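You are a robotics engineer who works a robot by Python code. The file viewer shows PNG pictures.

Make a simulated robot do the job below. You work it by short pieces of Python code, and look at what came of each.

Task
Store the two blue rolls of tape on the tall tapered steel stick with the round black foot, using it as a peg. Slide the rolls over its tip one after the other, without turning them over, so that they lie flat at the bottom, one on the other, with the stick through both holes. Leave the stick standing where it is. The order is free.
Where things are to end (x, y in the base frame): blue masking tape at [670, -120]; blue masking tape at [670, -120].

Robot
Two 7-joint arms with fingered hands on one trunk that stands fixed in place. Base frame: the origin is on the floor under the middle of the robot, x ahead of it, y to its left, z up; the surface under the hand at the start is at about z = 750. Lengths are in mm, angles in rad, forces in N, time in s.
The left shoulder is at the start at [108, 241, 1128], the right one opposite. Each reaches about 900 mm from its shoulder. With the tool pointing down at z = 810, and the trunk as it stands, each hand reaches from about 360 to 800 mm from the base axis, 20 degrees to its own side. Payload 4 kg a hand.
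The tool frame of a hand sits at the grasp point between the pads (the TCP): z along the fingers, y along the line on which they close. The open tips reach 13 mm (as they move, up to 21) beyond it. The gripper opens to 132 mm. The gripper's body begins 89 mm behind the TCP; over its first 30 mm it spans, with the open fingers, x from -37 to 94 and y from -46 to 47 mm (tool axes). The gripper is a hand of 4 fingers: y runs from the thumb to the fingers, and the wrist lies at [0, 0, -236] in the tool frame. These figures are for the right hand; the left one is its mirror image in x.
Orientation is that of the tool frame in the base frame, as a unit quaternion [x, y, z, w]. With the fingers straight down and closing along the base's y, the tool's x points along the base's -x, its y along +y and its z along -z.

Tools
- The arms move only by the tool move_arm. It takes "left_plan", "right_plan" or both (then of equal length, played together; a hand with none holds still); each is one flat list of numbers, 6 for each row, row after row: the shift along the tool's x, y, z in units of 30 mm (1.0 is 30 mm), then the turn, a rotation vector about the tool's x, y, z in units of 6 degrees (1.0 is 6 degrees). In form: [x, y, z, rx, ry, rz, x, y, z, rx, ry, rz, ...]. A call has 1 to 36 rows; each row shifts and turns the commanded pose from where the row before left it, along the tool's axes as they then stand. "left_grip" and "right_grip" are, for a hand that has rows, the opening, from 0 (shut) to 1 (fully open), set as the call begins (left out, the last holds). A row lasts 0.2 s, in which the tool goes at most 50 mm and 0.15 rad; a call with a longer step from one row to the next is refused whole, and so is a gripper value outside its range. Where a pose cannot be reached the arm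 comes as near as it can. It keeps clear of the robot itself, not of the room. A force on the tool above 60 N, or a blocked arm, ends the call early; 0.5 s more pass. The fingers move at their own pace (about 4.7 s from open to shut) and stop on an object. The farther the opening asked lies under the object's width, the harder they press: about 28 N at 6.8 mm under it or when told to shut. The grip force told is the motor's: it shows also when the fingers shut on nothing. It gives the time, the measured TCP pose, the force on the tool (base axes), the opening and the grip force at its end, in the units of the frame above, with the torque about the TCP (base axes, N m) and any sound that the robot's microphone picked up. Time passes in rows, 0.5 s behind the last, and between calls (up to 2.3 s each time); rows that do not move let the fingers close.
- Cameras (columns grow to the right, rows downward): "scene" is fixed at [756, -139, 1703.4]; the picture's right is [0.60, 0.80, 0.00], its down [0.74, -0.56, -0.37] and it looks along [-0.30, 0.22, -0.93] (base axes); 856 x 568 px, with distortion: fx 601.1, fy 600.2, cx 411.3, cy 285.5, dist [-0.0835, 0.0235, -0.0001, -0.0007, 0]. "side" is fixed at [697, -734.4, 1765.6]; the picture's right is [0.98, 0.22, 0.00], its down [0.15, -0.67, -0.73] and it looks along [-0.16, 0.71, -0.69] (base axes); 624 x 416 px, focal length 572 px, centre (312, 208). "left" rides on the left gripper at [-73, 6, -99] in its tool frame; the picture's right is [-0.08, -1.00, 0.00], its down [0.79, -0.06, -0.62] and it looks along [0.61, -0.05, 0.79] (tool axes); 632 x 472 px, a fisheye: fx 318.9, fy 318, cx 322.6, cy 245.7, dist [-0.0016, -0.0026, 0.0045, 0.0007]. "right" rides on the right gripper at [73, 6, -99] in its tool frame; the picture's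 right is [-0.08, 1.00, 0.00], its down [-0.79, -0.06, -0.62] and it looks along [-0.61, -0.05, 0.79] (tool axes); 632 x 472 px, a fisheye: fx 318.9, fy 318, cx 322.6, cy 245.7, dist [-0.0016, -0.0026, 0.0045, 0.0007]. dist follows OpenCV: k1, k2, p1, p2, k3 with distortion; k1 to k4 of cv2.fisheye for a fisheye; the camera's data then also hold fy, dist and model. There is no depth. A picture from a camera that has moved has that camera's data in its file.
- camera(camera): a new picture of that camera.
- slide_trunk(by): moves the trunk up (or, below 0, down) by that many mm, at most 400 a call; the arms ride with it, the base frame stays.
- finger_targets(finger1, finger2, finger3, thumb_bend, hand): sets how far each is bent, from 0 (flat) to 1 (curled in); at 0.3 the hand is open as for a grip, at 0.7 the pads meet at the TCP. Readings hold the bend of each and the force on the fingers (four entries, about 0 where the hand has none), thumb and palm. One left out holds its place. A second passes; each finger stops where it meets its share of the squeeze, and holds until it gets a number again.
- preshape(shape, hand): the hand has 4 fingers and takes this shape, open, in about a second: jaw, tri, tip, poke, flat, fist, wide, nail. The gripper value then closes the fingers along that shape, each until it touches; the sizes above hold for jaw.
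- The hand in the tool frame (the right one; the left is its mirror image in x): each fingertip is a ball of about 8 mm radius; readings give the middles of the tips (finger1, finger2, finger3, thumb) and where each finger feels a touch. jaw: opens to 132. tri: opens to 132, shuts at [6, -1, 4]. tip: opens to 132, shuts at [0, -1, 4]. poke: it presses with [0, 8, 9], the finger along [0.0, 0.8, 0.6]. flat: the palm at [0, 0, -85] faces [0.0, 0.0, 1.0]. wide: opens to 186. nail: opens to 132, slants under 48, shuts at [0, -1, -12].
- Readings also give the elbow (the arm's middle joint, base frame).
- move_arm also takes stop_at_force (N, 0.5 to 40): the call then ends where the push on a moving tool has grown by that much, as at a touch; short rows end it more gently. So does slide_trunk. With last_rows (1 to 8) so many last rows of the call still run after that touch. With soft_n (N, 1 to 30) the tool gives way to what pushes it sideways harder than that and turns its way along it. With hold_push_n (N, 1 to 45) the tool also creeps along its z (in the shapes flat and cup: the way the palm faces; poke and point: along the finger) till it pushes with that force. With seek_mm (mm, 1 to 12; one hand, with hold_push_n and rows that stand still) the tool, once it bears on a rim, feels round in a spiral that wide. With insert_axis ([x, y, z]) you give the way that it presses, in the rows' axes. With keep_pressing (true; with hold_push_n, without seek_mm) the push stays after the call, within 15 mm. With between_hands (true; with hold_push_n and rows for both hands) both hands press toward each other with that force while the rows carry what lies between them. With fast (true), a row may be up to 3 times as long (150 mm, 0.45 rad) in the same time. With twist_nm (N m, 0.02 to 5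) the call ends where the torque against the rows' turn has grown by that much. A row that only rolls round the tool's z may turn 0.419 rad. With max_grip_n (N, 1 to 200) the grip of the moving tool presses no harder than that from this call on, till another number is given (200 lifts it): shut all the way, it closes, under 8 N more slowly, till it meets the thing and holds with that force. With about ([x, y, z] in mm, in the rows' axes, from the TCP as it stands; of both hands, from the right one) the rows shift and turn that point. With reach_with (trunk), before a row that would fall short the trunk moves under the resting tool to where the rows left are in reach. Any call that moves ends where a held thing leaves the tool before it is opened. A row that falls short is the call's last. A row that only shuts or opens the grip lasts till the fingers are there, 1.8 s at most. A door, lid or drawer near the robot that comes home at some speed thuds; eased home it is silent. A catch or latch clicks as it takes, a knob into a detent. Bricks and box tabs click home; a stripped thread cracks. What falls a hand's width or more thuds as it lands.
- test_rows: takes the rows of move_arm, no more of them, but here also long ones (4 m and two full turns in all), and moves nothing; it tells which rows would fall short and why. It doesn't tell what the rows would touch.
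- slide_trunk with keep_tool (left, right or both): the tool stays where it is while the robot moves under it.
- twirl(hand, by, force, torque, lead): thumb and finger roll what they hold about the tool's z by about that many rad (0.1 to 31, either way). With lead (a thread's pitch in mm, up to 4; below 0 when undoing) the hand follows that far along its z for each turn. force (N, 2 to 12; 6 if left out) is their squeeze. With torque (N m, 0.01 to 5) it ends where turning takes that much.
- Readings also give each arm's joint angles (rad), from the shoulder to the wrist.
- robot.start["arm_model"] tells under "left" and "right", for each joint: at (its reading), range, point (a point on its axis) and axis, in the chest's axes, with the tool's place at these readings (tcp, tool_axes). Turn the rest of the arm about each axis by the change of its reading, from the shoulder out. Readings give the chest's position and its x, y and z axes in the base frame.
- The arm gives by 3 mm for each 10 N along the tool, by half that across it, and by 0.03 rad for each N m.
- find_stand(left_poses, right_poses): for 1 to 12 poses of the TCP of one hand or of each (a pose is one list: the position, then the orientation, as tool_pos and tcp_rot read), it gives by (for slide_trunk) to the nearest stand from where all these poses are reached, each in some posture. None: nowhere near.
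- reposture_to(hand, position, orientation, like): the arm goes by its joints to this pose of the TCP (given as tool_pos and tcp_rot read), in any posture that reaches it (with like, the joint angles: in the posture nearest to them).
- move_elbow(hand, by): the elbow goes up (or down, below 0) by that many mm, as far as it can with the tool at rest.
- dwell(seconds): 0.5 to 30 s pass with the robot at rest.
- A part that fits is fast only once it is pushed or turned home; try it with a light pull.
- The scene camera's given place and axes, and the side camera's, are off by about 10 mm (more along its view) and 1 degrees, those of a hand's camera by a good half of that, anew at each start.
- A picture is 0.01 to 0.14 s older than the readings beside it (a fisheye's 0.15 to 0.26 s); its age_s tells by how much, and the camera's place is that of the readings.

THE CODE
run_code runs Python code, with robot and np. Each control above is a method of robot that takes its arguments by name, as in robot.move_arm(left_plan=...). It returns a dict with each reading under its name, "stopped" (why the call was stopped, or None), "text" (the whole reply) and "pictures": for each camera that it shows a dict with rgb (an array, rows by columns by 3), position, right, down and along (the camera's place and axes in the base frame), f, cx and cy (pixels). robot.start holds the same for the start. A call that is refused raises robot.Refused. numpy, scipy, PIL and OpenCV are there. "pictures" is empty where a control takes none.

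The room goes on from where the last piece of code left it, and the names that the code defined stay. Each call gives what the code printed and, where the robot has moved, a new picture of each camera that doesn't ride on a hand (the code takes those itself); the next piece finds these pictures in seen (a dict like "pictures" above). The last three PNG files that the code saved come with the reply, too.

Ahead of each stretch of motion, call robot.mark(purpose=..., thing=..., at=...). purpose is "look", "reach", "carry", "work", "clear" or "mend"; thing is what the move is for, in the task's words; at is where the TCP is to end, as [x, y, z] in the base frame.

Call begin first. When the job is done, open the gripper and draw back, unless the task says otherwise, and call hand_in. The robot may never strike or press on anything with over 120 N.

Request:
begin()

```text
The code runs in /workdir/runs/start0.
clock: 0.0
left_tool_pos: [453.7, 263.5, 1149.2]
left_tcp_rot: [-0.001, 1.0, 0.0, -0.001]
left_contact_force: [-0.7, 1.0, 0.1]
left_ft_torque: [-0.01, -0.01, 0.03]
left_gripper_width: 131.8
left_finger_force: 0.0
left_shape: jaw
left_bend: [0.3, 0.3, 0.3, 0.3]
left_finger forces: [0.1, 0.1, 0.2, 0.0, 0.0, 0.0]
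left_fingertips: [[-22.8, 73.8, 4.8], [0.0, 74.2, 5.2], [23.3, 74.2, 4.6], [-0.2, -76.8, 3.8]]
left_joint angles: [2.957, 0.84, 0.885, 1.908, 2.306, 1.627, -0.745]
left_elbow: [226.9, 479.8, 1346.1]
right_tool_pos: [448.2, -106.1, 1109.3]
right_tcp_rot: [0.0, 1.0, 0.0, 0.0]
right_contact_force: [-0.7, 0.2, 0.1]
right_ft_torque: [0.0, -0.02, 0.0]
right_gripper_width: 131.7
right_finger_force: 0.1
right_shape: jaw
right_bend: [0.3, 0.3, 0.3, 0.3]
right_finger forces: [0.0, 0.0, 0.0, 0.0, 0.0, 0.0]
right_fingertips: [[22.3, 74.5, 5.4], [-0.7, 74.2, 4.7], [-23.0, 73.7, 5.2], [0.7, -74.6, 4.1]]
right_joint angles: [2.955, 0.391, 0.843, 1.936, 2.548, 1.258, 2.534]
right_elbow: [258.1, -351.9, 1418.3]
trunk travel left (down, up): [-143.0, 208.0]
chest position: [87.9, -0.2, 1133.3]
chest axes: [[0.9747, -0.0002, -0.2237], [0.0002, 1.0, 0.0], [0.2237, 0.0, 0.9747]]
at 0 s; pictures: scene, side
```

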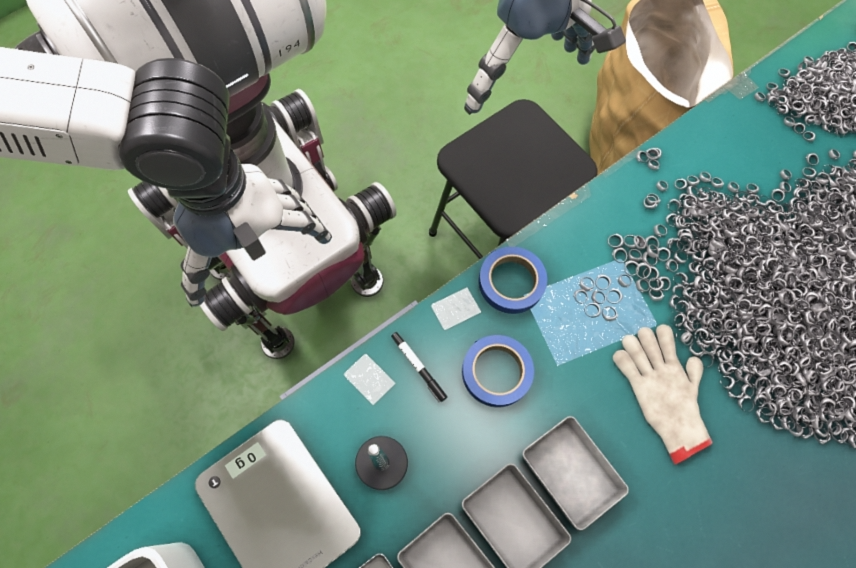

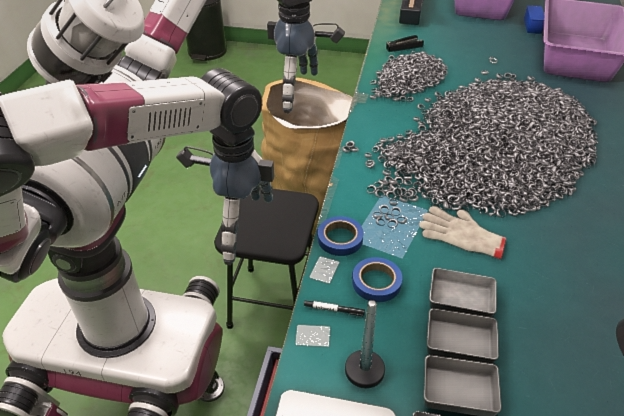

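```python
import cv2
from PIL import Image
S=robot.start
print(S.keys())
for k,p in S['pictures'].items():
    print(k,{a:(b if a!='rgb' else b.shape) for a,b in p.items()})
def crop(p,x0,y0,x1,y1,s,name):
    im=Image.fromarray(p['rgb']).crop((x0,y0,x1,y1)).resize(((x1-x0)*s,(y1-y0)*s),Image.BICUBIC); im.save(name)
crop(S['pictures']['scene'],330,230,570,510,4,'a.png')
crop(S['pictures']['side'],290,200,450,400,6,'b.png')
print(S['arm_model'])
```

```text
dict_keys(['stopped', 'text', 'clock', 'left_tool_pos', 'left_tcp_rot', 'left_contact_force', 'left_ft_torque', 'left_gripper_width', 'left_finger_force', 'left_shape', 'left_bend', 'left_finger forces', 'left_fingertips', 'left_joint angles', 'left_elbow', 'right_tool_pos', 'right_tcp_rot', 'right_contact_force', 'right_ft_torque', 'right_gripper_width', 'right_finger_force', 'right_shape', 'right_bend', 'right_finger forces', 'right_fingertips', 'right_joint angles', 'right_elbow', 'trunk travel left (down, up)', 'chest position', 'chest axes', 'pictures', 'arm_model'])
scene {'position': array([ 756. , -139. , 1703.4]), 'right': array([0.5977, 0.8017, 0.    ]), 'down': array([ 0.745 , -0.5554, -0.3694]), 'along': array([-0.2962,  0.2208, -0.9293]), 'f': 601.1, 'cx': 411.3, 'cy': 285.5, 'fy': 600.2, 'dist': array([-0.0835,  0.0235, -0.0001, -0.0007,  0.    ]), 'model': 'radial', 'age_s': 0.05, 'rgb': (568, 856, 3)}
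right {'position': array([ 375.1, -102.7, 1206.3]), 'right': array([ 7.80e-02,  9.97e-01, -3.00e-04]), 'down': array([ 0.7849, -0.0612,  0.6166]), 'along': array([ 0.6146, -0.0483, -0.7873]), 'f': 318.9, 'cx': 322.6, 'cy': 245.7, 'fy': 318.0, 'dist': array([-0.0016, -0.0026,  0.0045,  0.0007]), 'model': 'fisheye', 'age_s': 0.247, 'rgb': (472, 632, 3)}
left {'position': array([ 528.8,  270.6, 1246.5]), 'right': array([ 7.500e-02, -9.972e-01, -5.000e-04]), 'down': array([-0.786 , -0.0595,  0.6154]), 'along': array([-0.6138, -0.0458, -0.7881]), 'f': 318.9, 'cx': 322.6, 'cy': 245.7, 'fy': 318.0, 'dist': array([-0.0016, -0.0026,  0.0045,  0.0007]), 'model': 'fisheye', 'age_s': 0.212, 'rgb': (472, 632, 3)}
side {'position': array([ 697. , -734.4, 1765.6]), 'right': array([0.9764, 0.216 , 0.    ]), 'down': array([ 0.1481, -0.6692, -0.7282]), 'along': array([-0.1573,  0.711 , -0.6854]), 'f': 571.5, 'cx': 312.0, 'cy': 208.0, 'age_s': 0.038, 'rgb': (416, 624, 3)}
{'left': {'at': [2.95606, 0.83863, 0.88453, 1.90782, 2.30488, 1.62682, -0.74508], 'range': [[-1.15192, 2.96706], [-0.40143, 2.56563], [-2.56563, 2.56563], [0.03491, 2.51327], [-2.86234, 2.86234], [-2.00713, 2.00713], [-3.00197, 3.00197]], 'point': [[20.0, 170.2, 0.0], [20.0, 241.2, 0.0], [32.7, 317.8, 67.6], [84.5, 480.7, 239.1], [161.0, 422.5, 283.4], [300.4, 264.4, 327.8], [312.7, 264.4, 274.2]], 'axis': [[0.0, -1.0, 0.0], [-0.9828, 0.0, 0.1844], [-0.1233, -0.7438, -0.657], [0.6734, 0.4236, -0.6059], [-0.6472, 0.7339, -0.2061], [0.7164, 0.678, 0.1645], [-0.2238, 0.0, 0.9746]], 'slides': [False, False, False, False, False, False, False], 'tcp': [353.3, 264.4, 97.4], 'tool_axes': [[-0.9746, 0.0, -0.2238], [0.0, 1.0, 0.0], [0.2238, 0.0, -0.9746]]}, 'right': {'at': [2.95432, 0.39095, 0.84317, 1.93522, 2.5487, 1.25821, 2.53335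], 'range': [[-1.15192, 2.96706], [-0.40143, 2.56563], [-2.56563, 2.56563], [0.03491, 2.51327], [-2.86234, 2.86234], [-2.00713, 2.00713], [-3.00197, 3.00197]], 'point': [[20.0, -170.2, 0.0], [20.0, -241.2, 0.0], [37.7, -280.4, 93.5], [100.6, -351.0, 316.5], [173.8, -275.2, 325.9], [302.8, -106.9, 287.5], [315.1, -106.9, 233.9]], 'axis': [[0.0, -1.0, 0.0], [0.9825, 0.0, -0.1863], [0.1722, -0.3811, 0.9084], [-0.6865, 0.6148, 0.3881], [0.5986, 0.7809, -0.1783], [-0.8, 0.5713, -0.1834], [0.2234, 0.0, -0.9747]], 'slides': [False, False, False, False, False, False, False], 'tcp': [355.6, -106.9, 57.1], 'tool_axes': [[-0.9747, -0.0001, -0.2234], [-0.0001, 1.0, 0.0], [0.2234, 0.0, -0.9747]]}}
at 0 s; pictures: a.png, b.png
```

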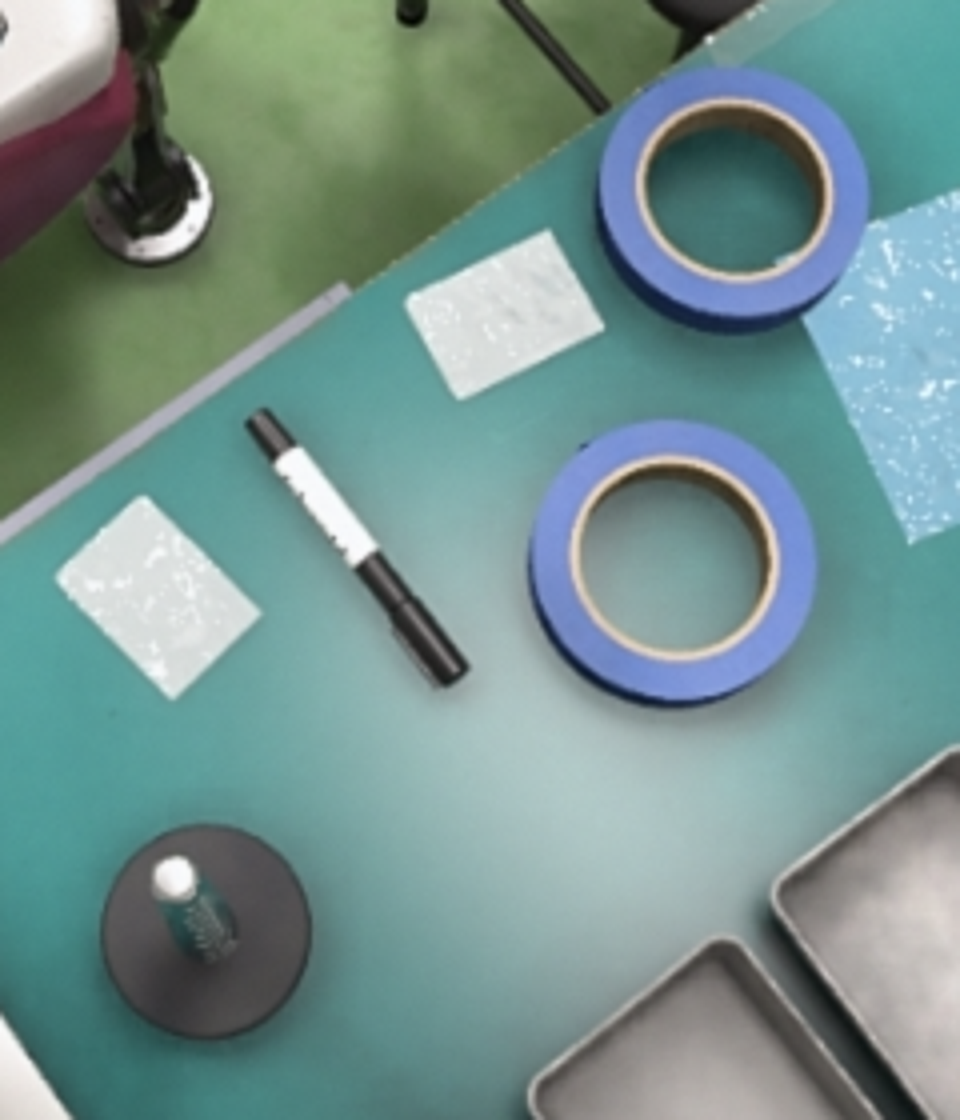

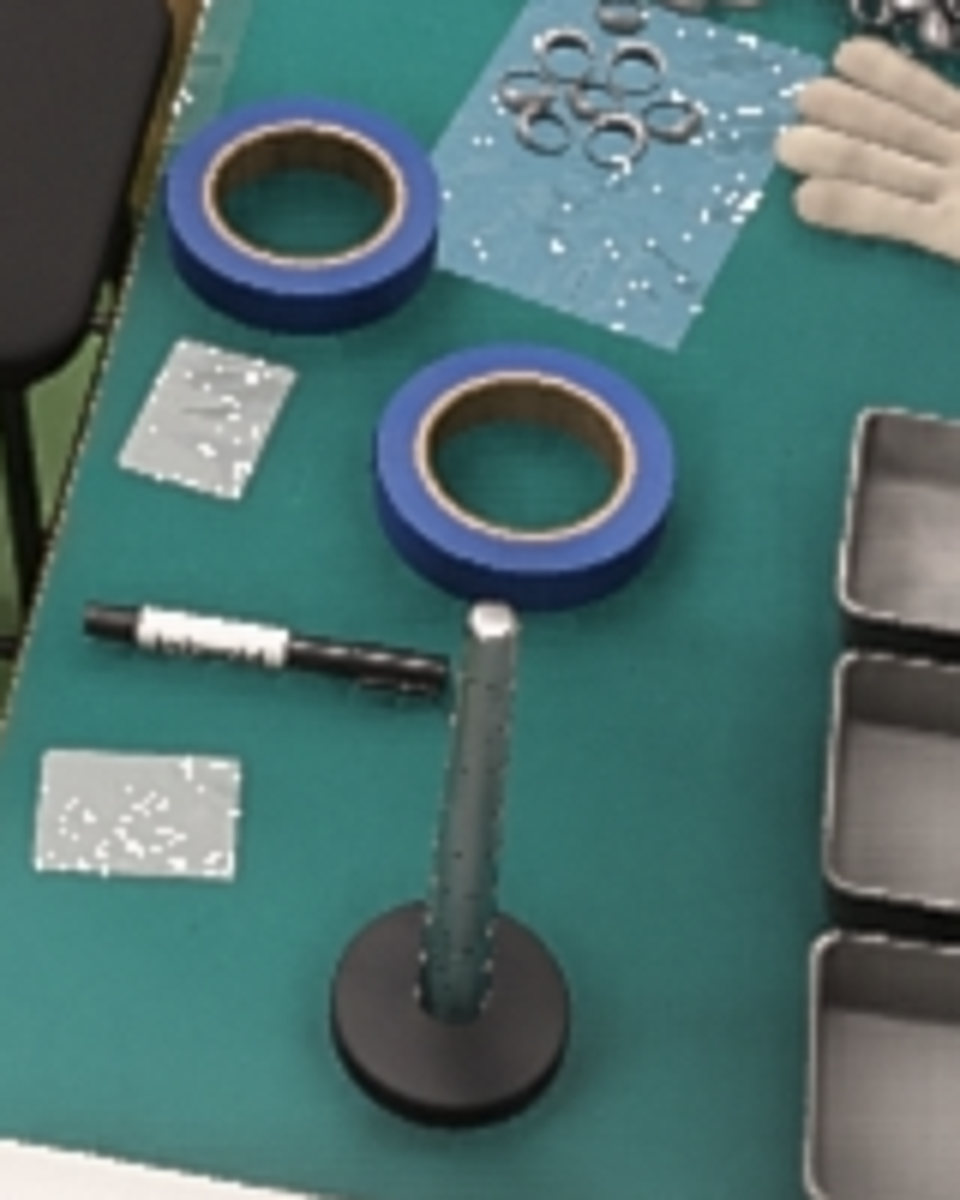

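```python
from scipy.spatial.transform import Rotation as Rot
from scipy.optimize import least_squares
np.set_printoptions(precision=2,suppress=True,linewidth=160)
def ray(p,u,v):
    K=np.array([[p['f'],0,p['cx']],[0,p.get('fy',p['f']),p['cy']],[0,0,1]],float)
    pt=np.array([[[u,v]]],float)
    m=p.get('model')
    if m=='fisheye': x,y=cv2.fisheye.undistortPoints(pt,K,np.array(p['dist'],float))[0,0]
    elif m: x,y=cv2.undistortPoints(pt,K,np.array(p['dist'],float))[0,0]
    else: x,y=(u-p['cx'])/p['f'],(v-p['cy'])/p['f']
    d=x*p['right']+y*p['down']+p['along']; return d/np.linalg.norm(d)
def proj(p,P):
    P=np.atleast_2d(P).astype(float)-p['position']
    Q=np.stack([P@p['right'],P@p['down'],P@p['along']],1)
    K=np.array([[p['f'],0,p['cx']],[0,p.get('fy',p['f']),p['cy']],[0,0,1]],float)
    m=p.get('model')
    if m=='fisheye':
        r=np.hypot(Q[:,0],Q[:,1]);th=np.arctan2(r,Q[:,2]);k=p['dist']
        td=th*(1+k[0]*th**2+k[1]*th**4+k[2]*th**6+k[3]*th**8)
        return np.stack([K[0,0]*td*Q[:,0]/r+K[0,2],K[1,1]*td*Q[:,1]/r+K[1,2]],1)
    return cv2.projectPoints(Q,np.zeros(3),np.zeros(3),K,np.array(p['dist'],float) if m else None)[0][:,0]
def onz(p,u,v,z):
    d=ray(p,u,v);return p['position']+d*(z-p['position'][2])/d[2]
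def tri(obs):
    A=np.zeros((3,3));b=np.zeros(3)
    for p,u,v in obs:
        d=ray(p,u,v);M=np.eye(3)-np.outer(d,d);A+=M;b+=M@p['position']
    X=np.linalg.solve(A,b)
    return X,[np.linalg.norm(np.cross(X-p['position'],ray(p,u,v))) for p,u,v in obs]
sc=S['pictures']['scene'];sd=S['pictures']['side']
a=lambda x,y:(330+x/4-.5,230+y/4-.5)
b=lambda x,y:(290+x/6-.5,200+y/6-.5)
for n,pa,pb in [('r1',(674,557),(525,457)),('r2',(734,191),(303,194)),('tip',(175,877),(492,620)),('foot',(206,930),(450,1003))]:
    print(n,tri([(sc,*a(*pa)),(sd,*b(*pb))]))
for n,q in [('r1',[(531,560),(817,560),(579,557),(768,557)]),('r2',[(600,191),(869,191),(646,191),(822,191)]),('foot',[(101,930),(312,930),(153,877),(197,877)])]:
    P=[onz(sc,*a(*x),775) for x in q];print(n,np.linalg.norm(P[0]-P[1]),np.linalg.norm(P[2]-P[3]))
for k in ['left','right']:
    Image.fromarray(S['pictures'][k]['rgb']).resize((1264,944),Image.BICUBIC).save(k+'.png')
```

```text
r1 (array([658.21, 105.34, 778.94]), [np.float64(2.0967728017230596), np.float64(2.0967728017229343)])
r2 (array([551.98, 226.81, 774.58]), [np.float64(2.0308025498869307), np.float64(2.0308025498867512)])
tip (array([ 665.53, -126.67,  978.74]), [np.float64(1.1598860441970529), np.float64(1.1598860441971022)])
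foot (array([ 664.43, -125.42,  774.81]), [np.float64(3.0261895603499007), np.float64(3.0261895603496836)])
r1 113.39981525050504 74.95971933932829
r2 113.30575812086923 74.1207805925008
foot 79.0425407941988 16.60119573923267
at 0 s; pictures: left.png, right.png
```

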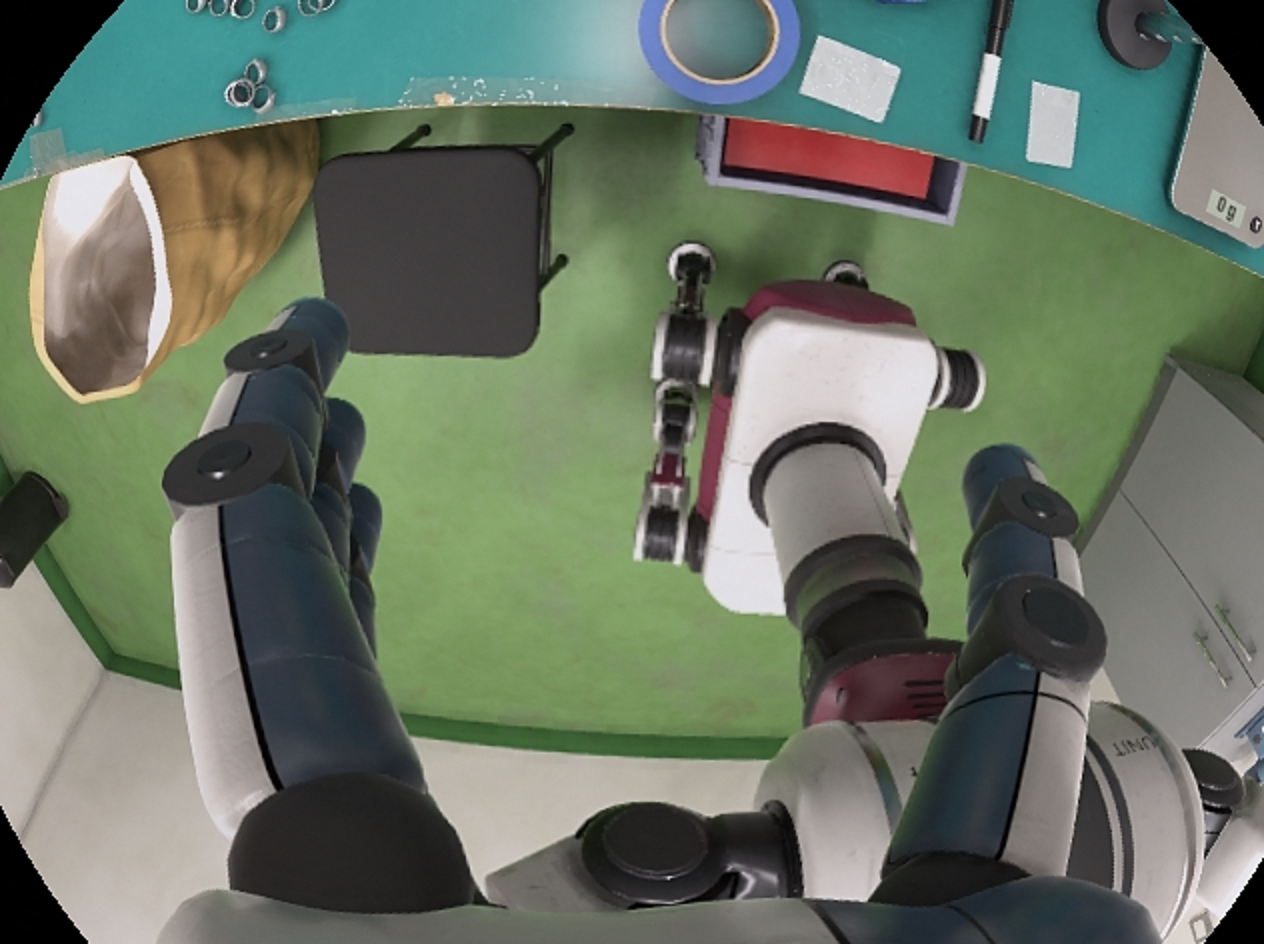

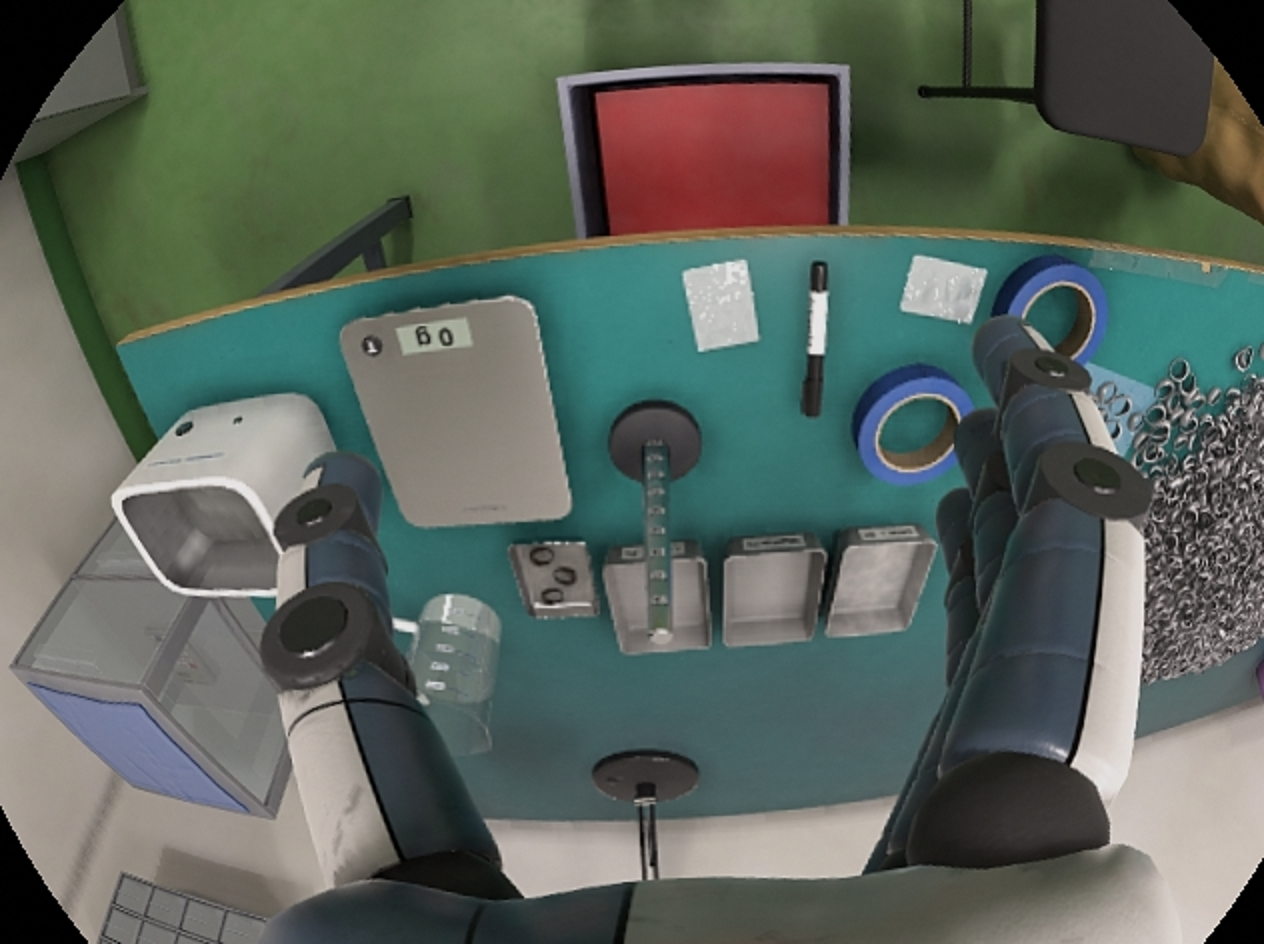

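```python
rc=S['pictures']['right'];lc=S['pictures']['left']
def pose(r,h='right'):
    return np.array(r[h+'_tool_pos'],float),Rot.from_quat(r[h+'_tcp_rot'])
p0,R0=pose(S)
def intool(p,u,v,x):
    o=R0.inv().apply(p['position']-p0);d=R0.inv().apply(ray(p,u,v));return o+d*(x-o[0])/d[0]
for n,u,v,x in [('th dist',315,512,11),('th mid',313,625,12),('th tip',342,487,0),('f1 dist',1052,367,33),('f1 mid',1097,475,34),('f1 tip',1008,350,23)]:
    print(n,intool(rc,u/2-.5,v/2-.5,x))
print(proj(rc,p0+R0.apply(S['right_fingertips']))*2+1)
crop(sd,160,110,300,280,6,'a.png')
crop(sc,160,150,350,320,5,'b.png')
crop(rc,280,110,570,340,4,'c.png')
```

```text
th dist [ 11.   -61.22 -17.25]
th mid [ 12.   -49.12 -44.79]
th tip [  0.   -69.21   5.21]
f1 dist [ 33.    61.88 -20.86]
f1 mid [ 34.    51.52 -48.79]
f1 tip [23.   69.94  5.16]
[[1025.67  352.83]
 [1002.21  450.03]
 [ 976.22  526.79]
 [ 318.94  489.06]]
at 0 s; pictures: a.png, b.png, c.png
```

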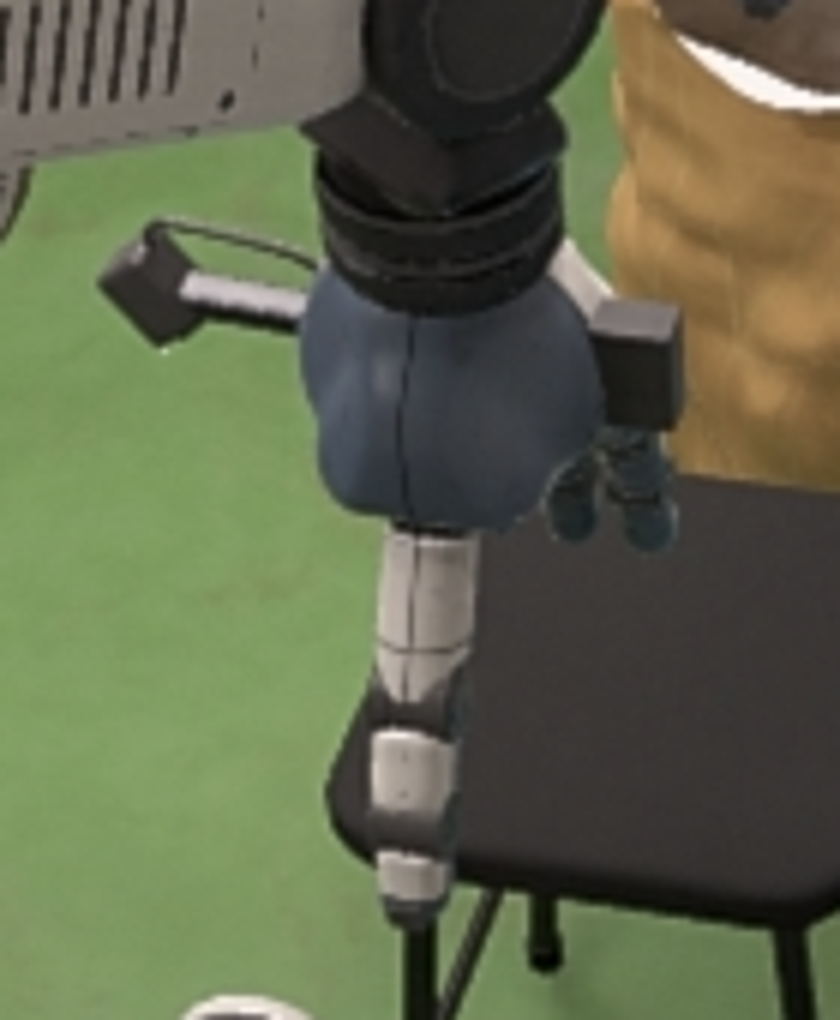

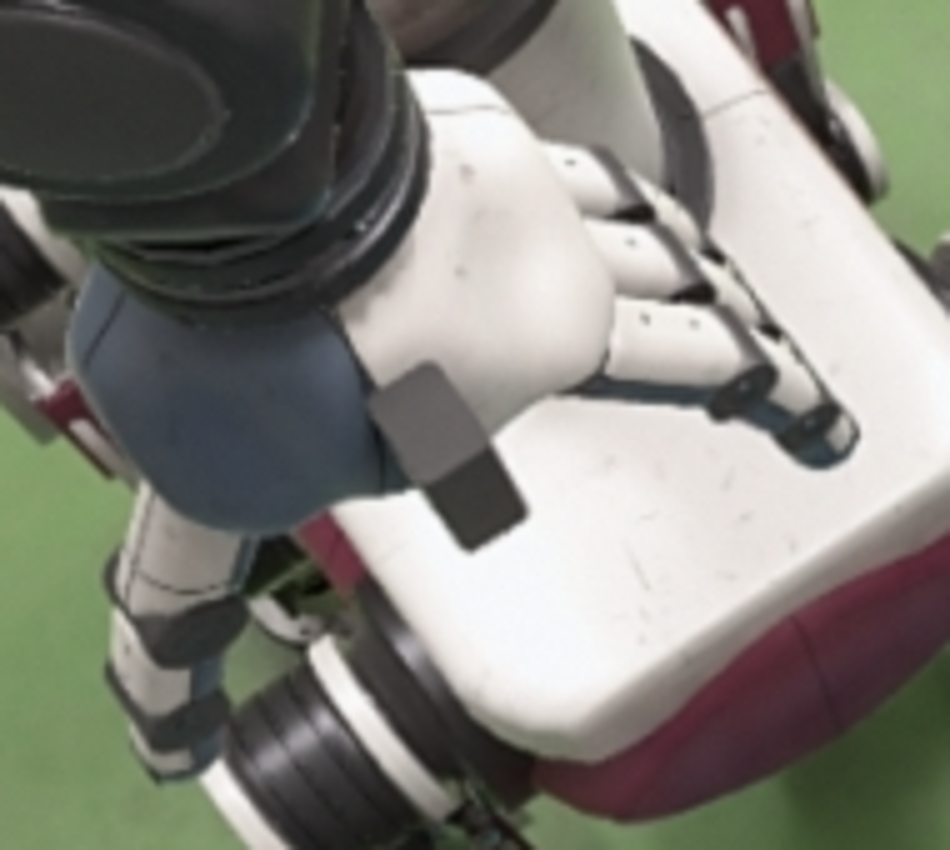

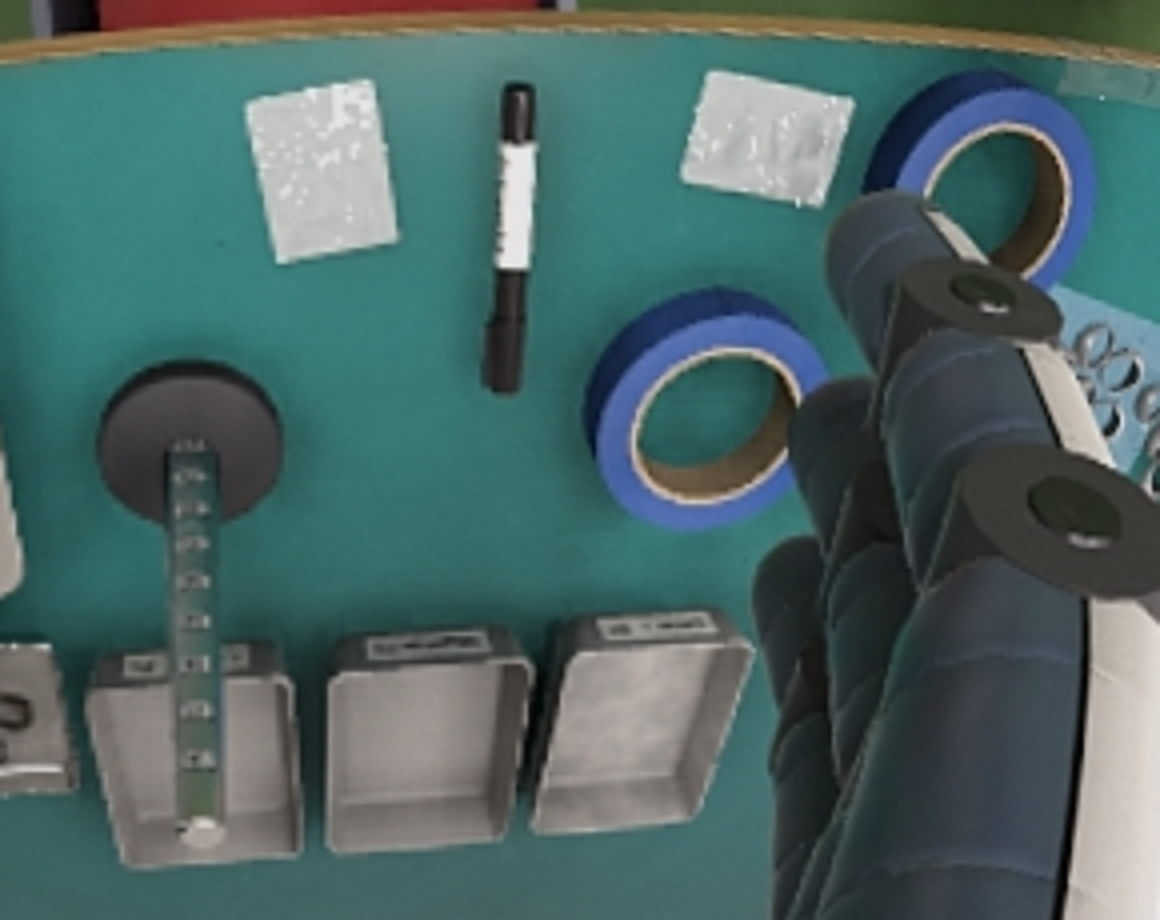

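```python
for pa,pb in [((430,420),(638,318)),((497,532),(675,412)),((470,548),(670,428)),((425,487),(672,335))]:
    X,e=tri([(sc,160+pa[0]/5-.5,150+pa[1]/5-.5),(sd,160+pb[0]/6-.5,110+pb[1]/6-.5)]);print(X,e,R0.inv().apply(X-p0))
P0={}
for k in ['scene','side','left','right']:
    r=robot.camera(camera=k);P0[k]=r['pictures'][k]
print(r['text'])
r00=r
crop(P0['right'],0,0,632,472,2,'a.png')
crop(P0['left'],300,0,632,130,4,'b.png')
crop(P0['side'],250,0,370,130,6,'c.png')
```

```text
[ 489.99 -115.56 1246.9 ] [np.float64(1.9145849760626799), np.float64(1.9145849760626752)] [ -41.79   -9.46 -137.6 ]
[ 498.58 -115.7  1218.14] [np.float64(1.027180979160537), np.float64(1.0271809791605448)] [ -50.38   -9.6  -108.84]
[ 498.55 -121.25 1217.81] [np.float64(1.3465647443697444), np.float64(1.346564744369986)] [ -50.35  -15.15 -108.51]
[ 500.94 -122.71 1248.82] [np.float64(1.4507087916966785), np.float64(1.4507087916968184)] [ -52.74  -16.61 -139.52]
taken
at 0 s; pictures: a.png, b.png, c.png
```

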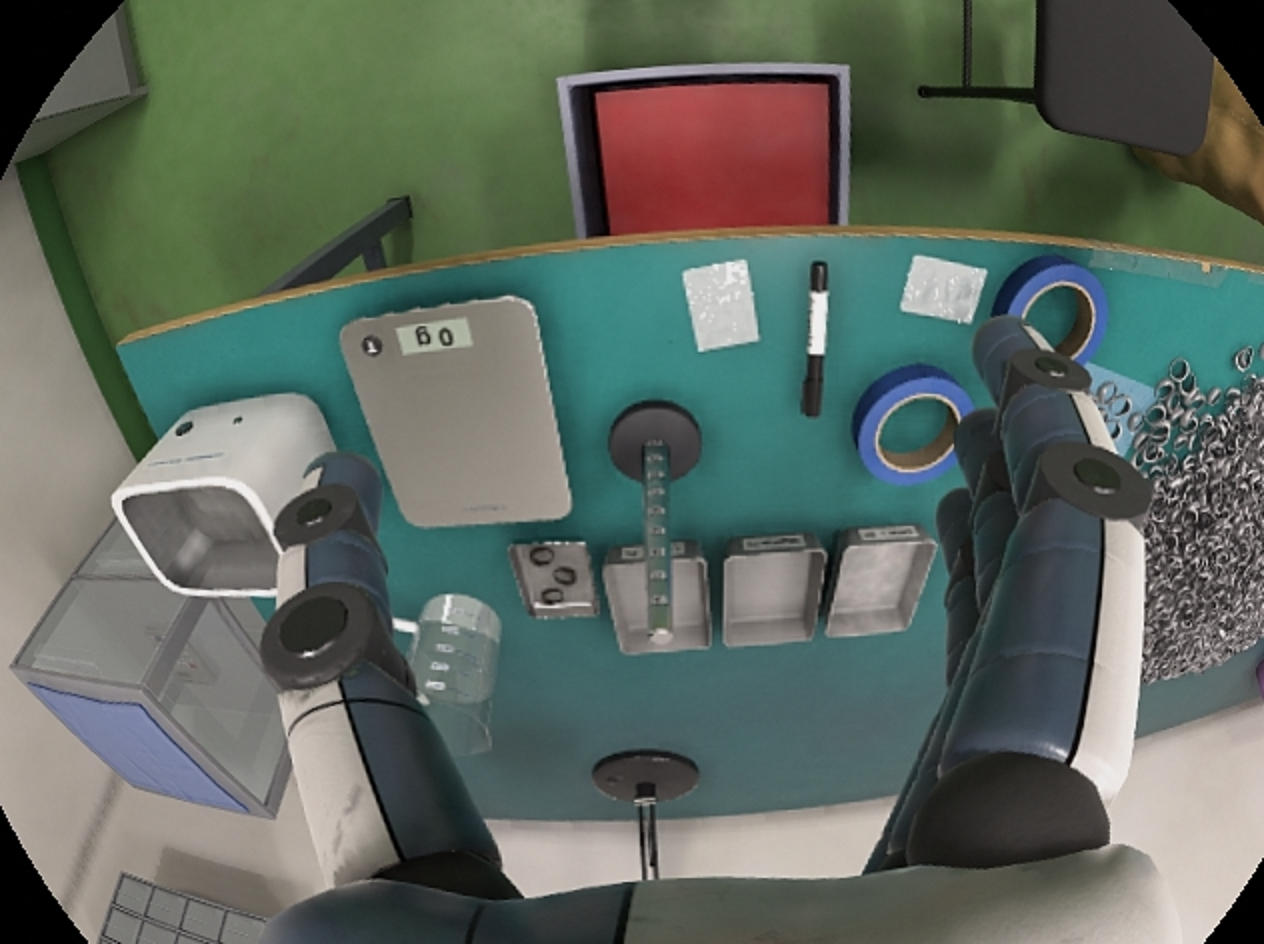

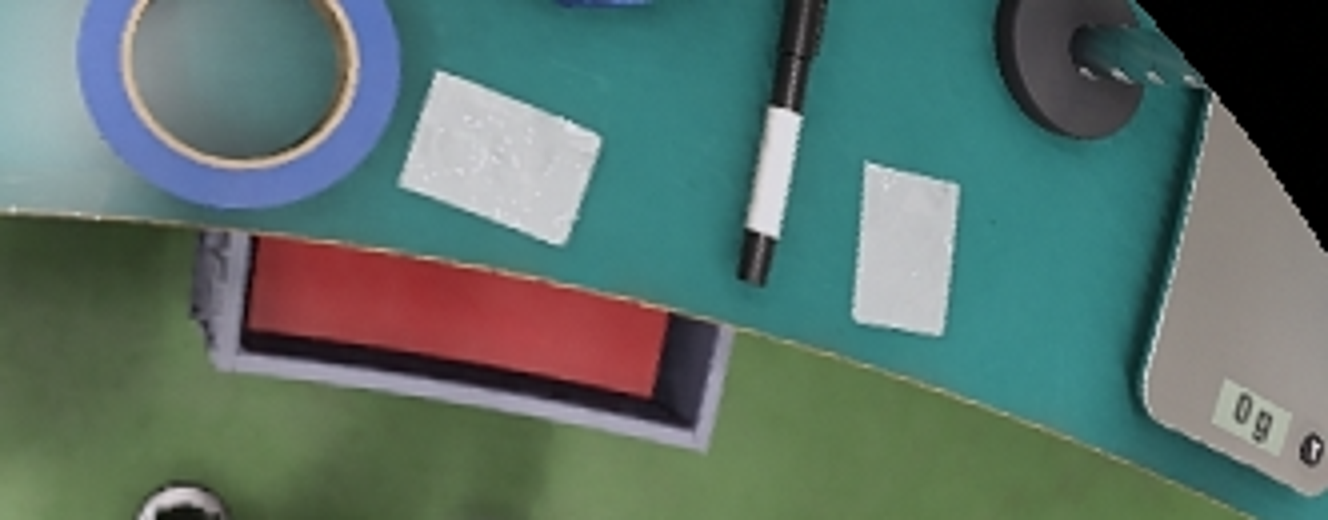

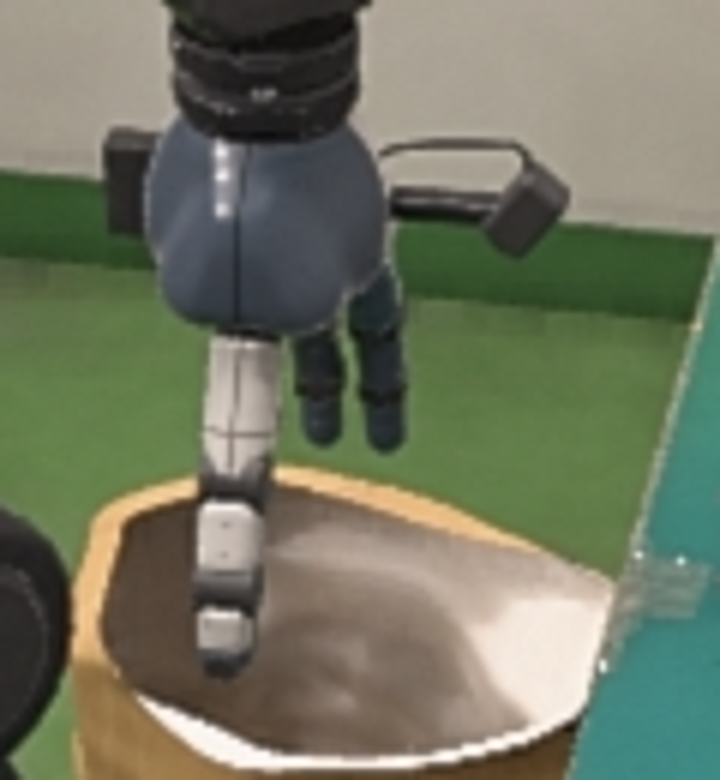

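```python
from scipy.ndimage import map_coordinates, gaussian_filter
def avg(k,n=6):
    ps=[robot.camera(camera=k)['pictures'][k] for i in range(n)]
    p=dict(ps[-1]);p['rgb']=np.mean([q['rgb'].astype(float) for q in ps],0).round().astype(np.uint8);return p
c=lambda x,y:(280+x/4-.5,110+y/4-.5)
l=lambda x,y:(300+x/4-.5,y/4-.5)
pts={
 'A1':dict(scene=a(54,577),side=b(32,871),right=c(245,102),left=l(943,337)),
 'A2':dict(scene=a(144,493),side=b(41,749),right=c(372,78),left=l(852,320)),
 'A3':dict(scene=a(262,612),side=b(242,759),right=c(399,241),left=l(866,161)),
 'A4':dict(scene=a(173,700),side=b(235,881),right=c(277,264),left=l(960,183)),
 'B1':dict(scene=a(404,299),side=b(118,464),right=c(709,69),left=l(564,246)),
 'B2':dict(scene=a(550,229),side=b(180,338),right=c(855,98),left=l(398,185)),
 'B3':dict(scene=a(606,328),side=b(298,369),right=c(821,208),left=l(438,69)),
 'B4':dict(scene=a(460,401),side=b(240,500),right=c(681,180),left=l(602,137)),
 'C1':dict(scene=a(910,546),side=b(676,351)),
 'tip':dict(scene=a(175,877),side=b(492,620),right=c(203,832)),
}
for n,o in pts.items():
    print(n,tri([(P0[k],*v) for k,v in o.items()]))
# enlarged fingertip views
def tile(items,name,s=8,w=50):
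    ims=[np.array(Image.fromarray(p['rgb']).crop((int(u)-w//2,int(v)-w//2,int(u)+w//2,int(v)+w//2)).resize((w*s,w*s),Image.BICUBIC)) for p,u,v in items]
    Image.fromarray(np.hstack(ims)).save(name)
tile([(P0['right'],170,243),(P0['right'],504,175),(P0['right'],492,220),(P0['right'],482,258)],'a.png',7)
```

```text
A1 (array([519.14, -91.68, 758.15]), [np.float64(7.563359722852159), np.float64(3.84492756071656), np.float64(5.235807393265455), np.float64(3.717251940404909)])
A2 (array([512.01, -43.55, 758.99]), [np.float64(7.026216719148383), np.float64(3.4757305739619024), np.float64(4.109840734472477), np.float64(5.067054302665285)])
A3 (array([580.24, -33.46, 759.35]), [np.float64(7.302919402286119), np.float64(2.676412085641485), np.float64(2.594381508858862), np.float64(5.104020946747608)])
A4 (array([587.36, -81.91, 758.62]), [np.float64(7.1114183738872665), np.float64(3.0712219149052933), np.float64(3.628946197818915), np.float64(4.221448264688955)])
B1 (array([509.54,  89.3 , 758.92]), [np.float64(8.130577581514636), np.float64(3.3856305783948426), np.float64(3.2289834470845284), np.float64(5.981504657103258)])
B2 (array([520.21, 157.01, 758.27]), [np.float64(7.364158953134025), np.float64(3.215353215451683), np.float64(3.0453550393641797), np.float64(6.389894553013647)])
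B3 (array([568.45, 148.22, 760.42]), [np.float64(6.461702217577619), np.float64(2.329621455859769), np.float64(2.9788477957757613), np.float64(5.983500929562727)])
B4 (array([557.21,  81.77, 758.46]), [np.float64(6.718874645901752), np.float64(2.736705664320068), np.float64(1.9777398430010276), np.float64(4.910819719731302)])
C1 (array([708.99, 191.34, 755.71]), [np.float64(1.1061723952186062), np.float64(1.106172395218633)])
tip (array([ 664.99, -121.42,  971.46]), [np.float64(5.220288497063513), np.float64(1.411525315230313), np.float64(4.886840326834906)])
at 0 s; pictures: a.png
```

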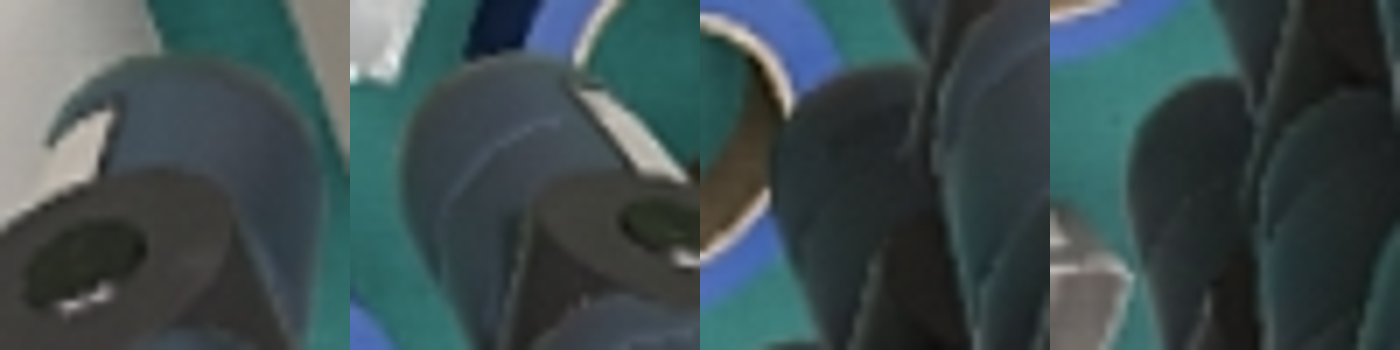

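```python
tile([(P0['left'],500,240),(P0['left'],157,165),(P0['left'],168,215),(P0['left'],178,256)],'a.png',7)
pl,Rl=pose(S,'left')
TR=p0+R0.apply(S['right_fingertips']);TL=pl+Rl.apply(S['left_fingertips'])
print(proj(sc,TR),proj(sc,TL),proj(sd,TR),proj(sd,TL))
tile([(P0['scene'],196,298),(P0['scene'],324,236),(P0['scene'],472,106),(P0['scene'],580,52)],'b.png',8,40)
tile([(P0['side'],229,258),(P0['side'],262,195),(P0['side'],288,108),(P0['side'],309,70)],'c.png',8,40)
```

```text
[[313.1  211.34]
 [323.99 225.65]
 [334.78 240.43]
 [207.89 298.83]] [[590.24  63.7 ]
 [577.4   51.91]
 [564.48  39.68]
 [481.96 110.64]] [[247.21 191.58]
 [259.84 193.29]
 [272.18 195.56]
 [231.97 255.38]] [[319.5   68.93]
 [309.14  67.82]
 [298.57  66.38]
 [292.44 105.4 ]]
at 0 s; pictures: a.png, b.png, c.png
```

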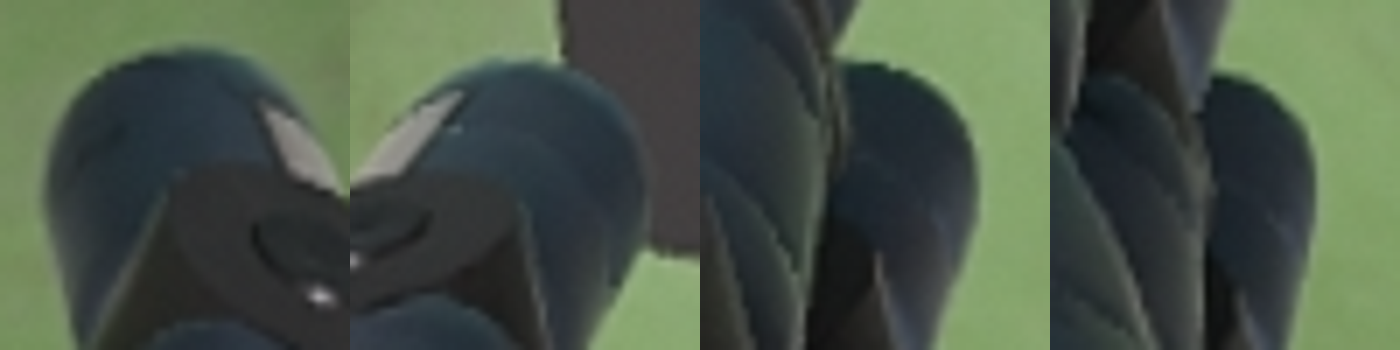

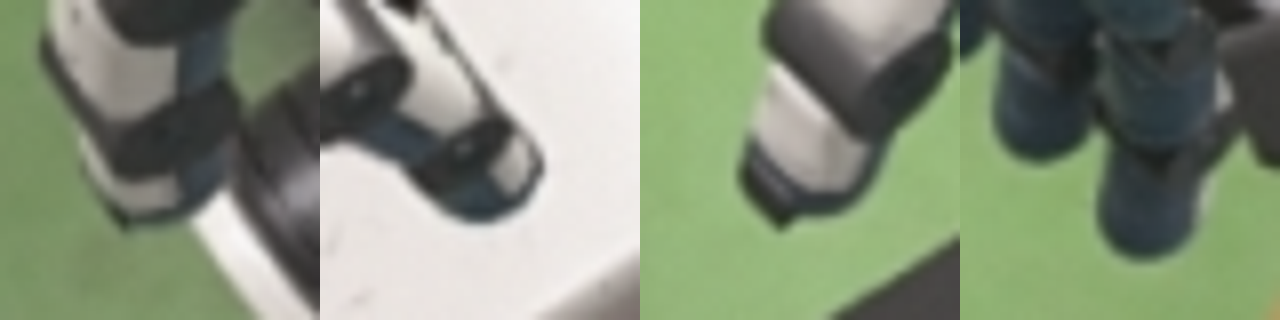

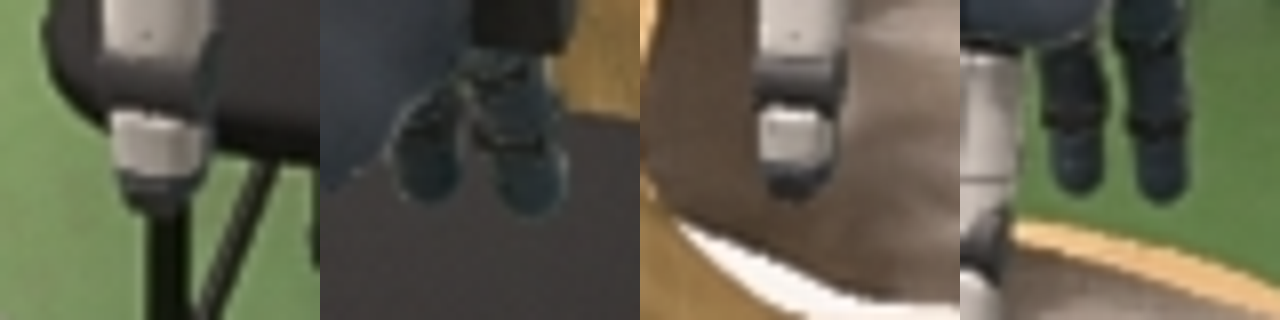

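```python
FT=np.array([[23,74,5],[0,74,5],[-23,74,5],[0,-76,4.]])
TR=p0+R0.apply(FT);TL=pl+Rl.apply(FT*[-1,1,1])
ctl=[('right',TR[3],171.6,245.9),('right',TR[0],505.4,177.1),('right',TR[1],494.4,221.1),('right',TR[2],482.4,258.4),
('left',TL[3],501.9,242.1),('left',TL[0],154.9,168.3),('left',TL[1],165.6,215.9),('left',TL[2],176.3,256.3),
('scene',TR[3],196,298.6),('scene',TR[2],324.6,237.3),('scene',TL[3],473,105.1),('scene',TL[0],583.3,58.6),('scene',TL[1],570.3,46.1),
('side',TR[3],229,259.9),('side',TR[1],255.5,196.5),('side',TR[2],268,198.1),('side',TL[3],287.4,109),('side',TL[0],314.4,72.8),('side',TL[1],304,71.6)]
CN=['scene','side','right','left']
def corr(p,d):
    M=np.stack([p['right'],p['down'],p['along']],1);M2=M@Rot.from_rotvec(d[3:6]).as_matrix()
    q=dict(p);q['position']=p['position']+M@d[:3];q['right'],q['down'],q['along']=M2.T;return q
sig={'scene':[7,7,12,.012,.012,.012],'side':[7,7,12,.012,.012,.012],'right':[4,4,7,.007,.007,.007],'left':[4,4,7,.007,.007,.007]}
views={k:(k,P0[k]) for k in CN}
def bundle(verbose=True):
    names=list(pts);X0=np.array([tri([(views[k][1],*v) for k,v in pts[n].items()])[0] for n in names])
    def res(x):
        D={k:x[6*i:6*i+6] for i,k in enumerate(CN)};zt=x[24];X=x[25:].reshape(-1,3)
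        C={v:corr(p,D[k]) for v,(k,p) in views.items()};o=[D[k]/sig[k] for k in CN]
        for n,P in zip(names,X):
            for k,v in pts[n].items(): o.append((proj(C[k],P)[0]-v)/(.5 if k in CN else 1.2))
            if n[0] in 'ABC': o.append([(P[2]-zt)/.5])
        for k,P,u,v in ctl: o.append((proj(C[k],P)[0]-[u-.5,v-.5])/(1.5 if views[k][0] in('left','right') else .9))
        return np.concatenate(o)
    s=least_squares(res,np.r_[np.zeros(24),752,X0.ravel()],x_scale='jac')
    sd_=np.sqrt(np.diag(np.linalg.inv(s.jac.T@s.jac)))
    D={k:s.x[6*i:6*i+6] for i,k in enumerate(CN)}
    if verbose:
        print('rms',np.sqrt(np.mean(s.fun**2)),'table',s.x[24],sd_[24])
        for k in CN: print(k,D[k][:3],np.degrees(D[k][3:]))
        for n,P in zip(names,s.x[25:].reshape(-1,3)): print(n,P)
    return D,s.x[24]
D,zt=bundle()
C0={k:corr(P0[k],D[k]) for k in CN}
for n,pa,pb in [('r1',(674,557),(525,457)),('r2',(734,191),(303,194)),('foot',(206,930),(450,1003))]:
    print(n,tri([(C0['scene'],*a(*pa)),(C0['side'],*b(*pb))]))
```

```text
rms 0.4937875660453643 table 754.0250572675243 2.369719175955695
scene [11.18 -4.37  5.47] [-0.66 -0.01  0.09]
side [ 4.43  1.41 -5.85] [0.27 0.19 0.85]
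right [-3.1   0.99 -9.8 ] [0.   0.24 0.47]
left [-4.48  4.76 -1.21] [ 0.11 -0.06 -0.39]
A1 [522.02 -87.5  753.93]
A2 [515.1  -38.78 754.04]
A3 [584.15 -28.94 754.06]
A4 [591.15 -78.06 753.95]
B1 [512.9   95.92 754.07]
B2 [523.99 164.33 753.96]
B3 [572.97 155.56 754.23]
B4 [561.13  87.95 753.94]
C1 [718.48 195.68 754.04]
tip [ 671.96 -118.94  970.16]
r1 (array([666.81, 110.51, 776.76]), [np.float64(0.029731624704912602), np.float64(0.029731624704811704)])
r2 (array([562.49, 228.58, 779.03]), [np.float64(0.5848651451821579), np.float64(0.5848651451819936)])
foot (array([ 671.01, -119.19,  767.05]), [np.float64(0.1324800930744687), np.float64(0.13248009307456637)])
at 0 s; pictures: none, as the robot has not moved
```

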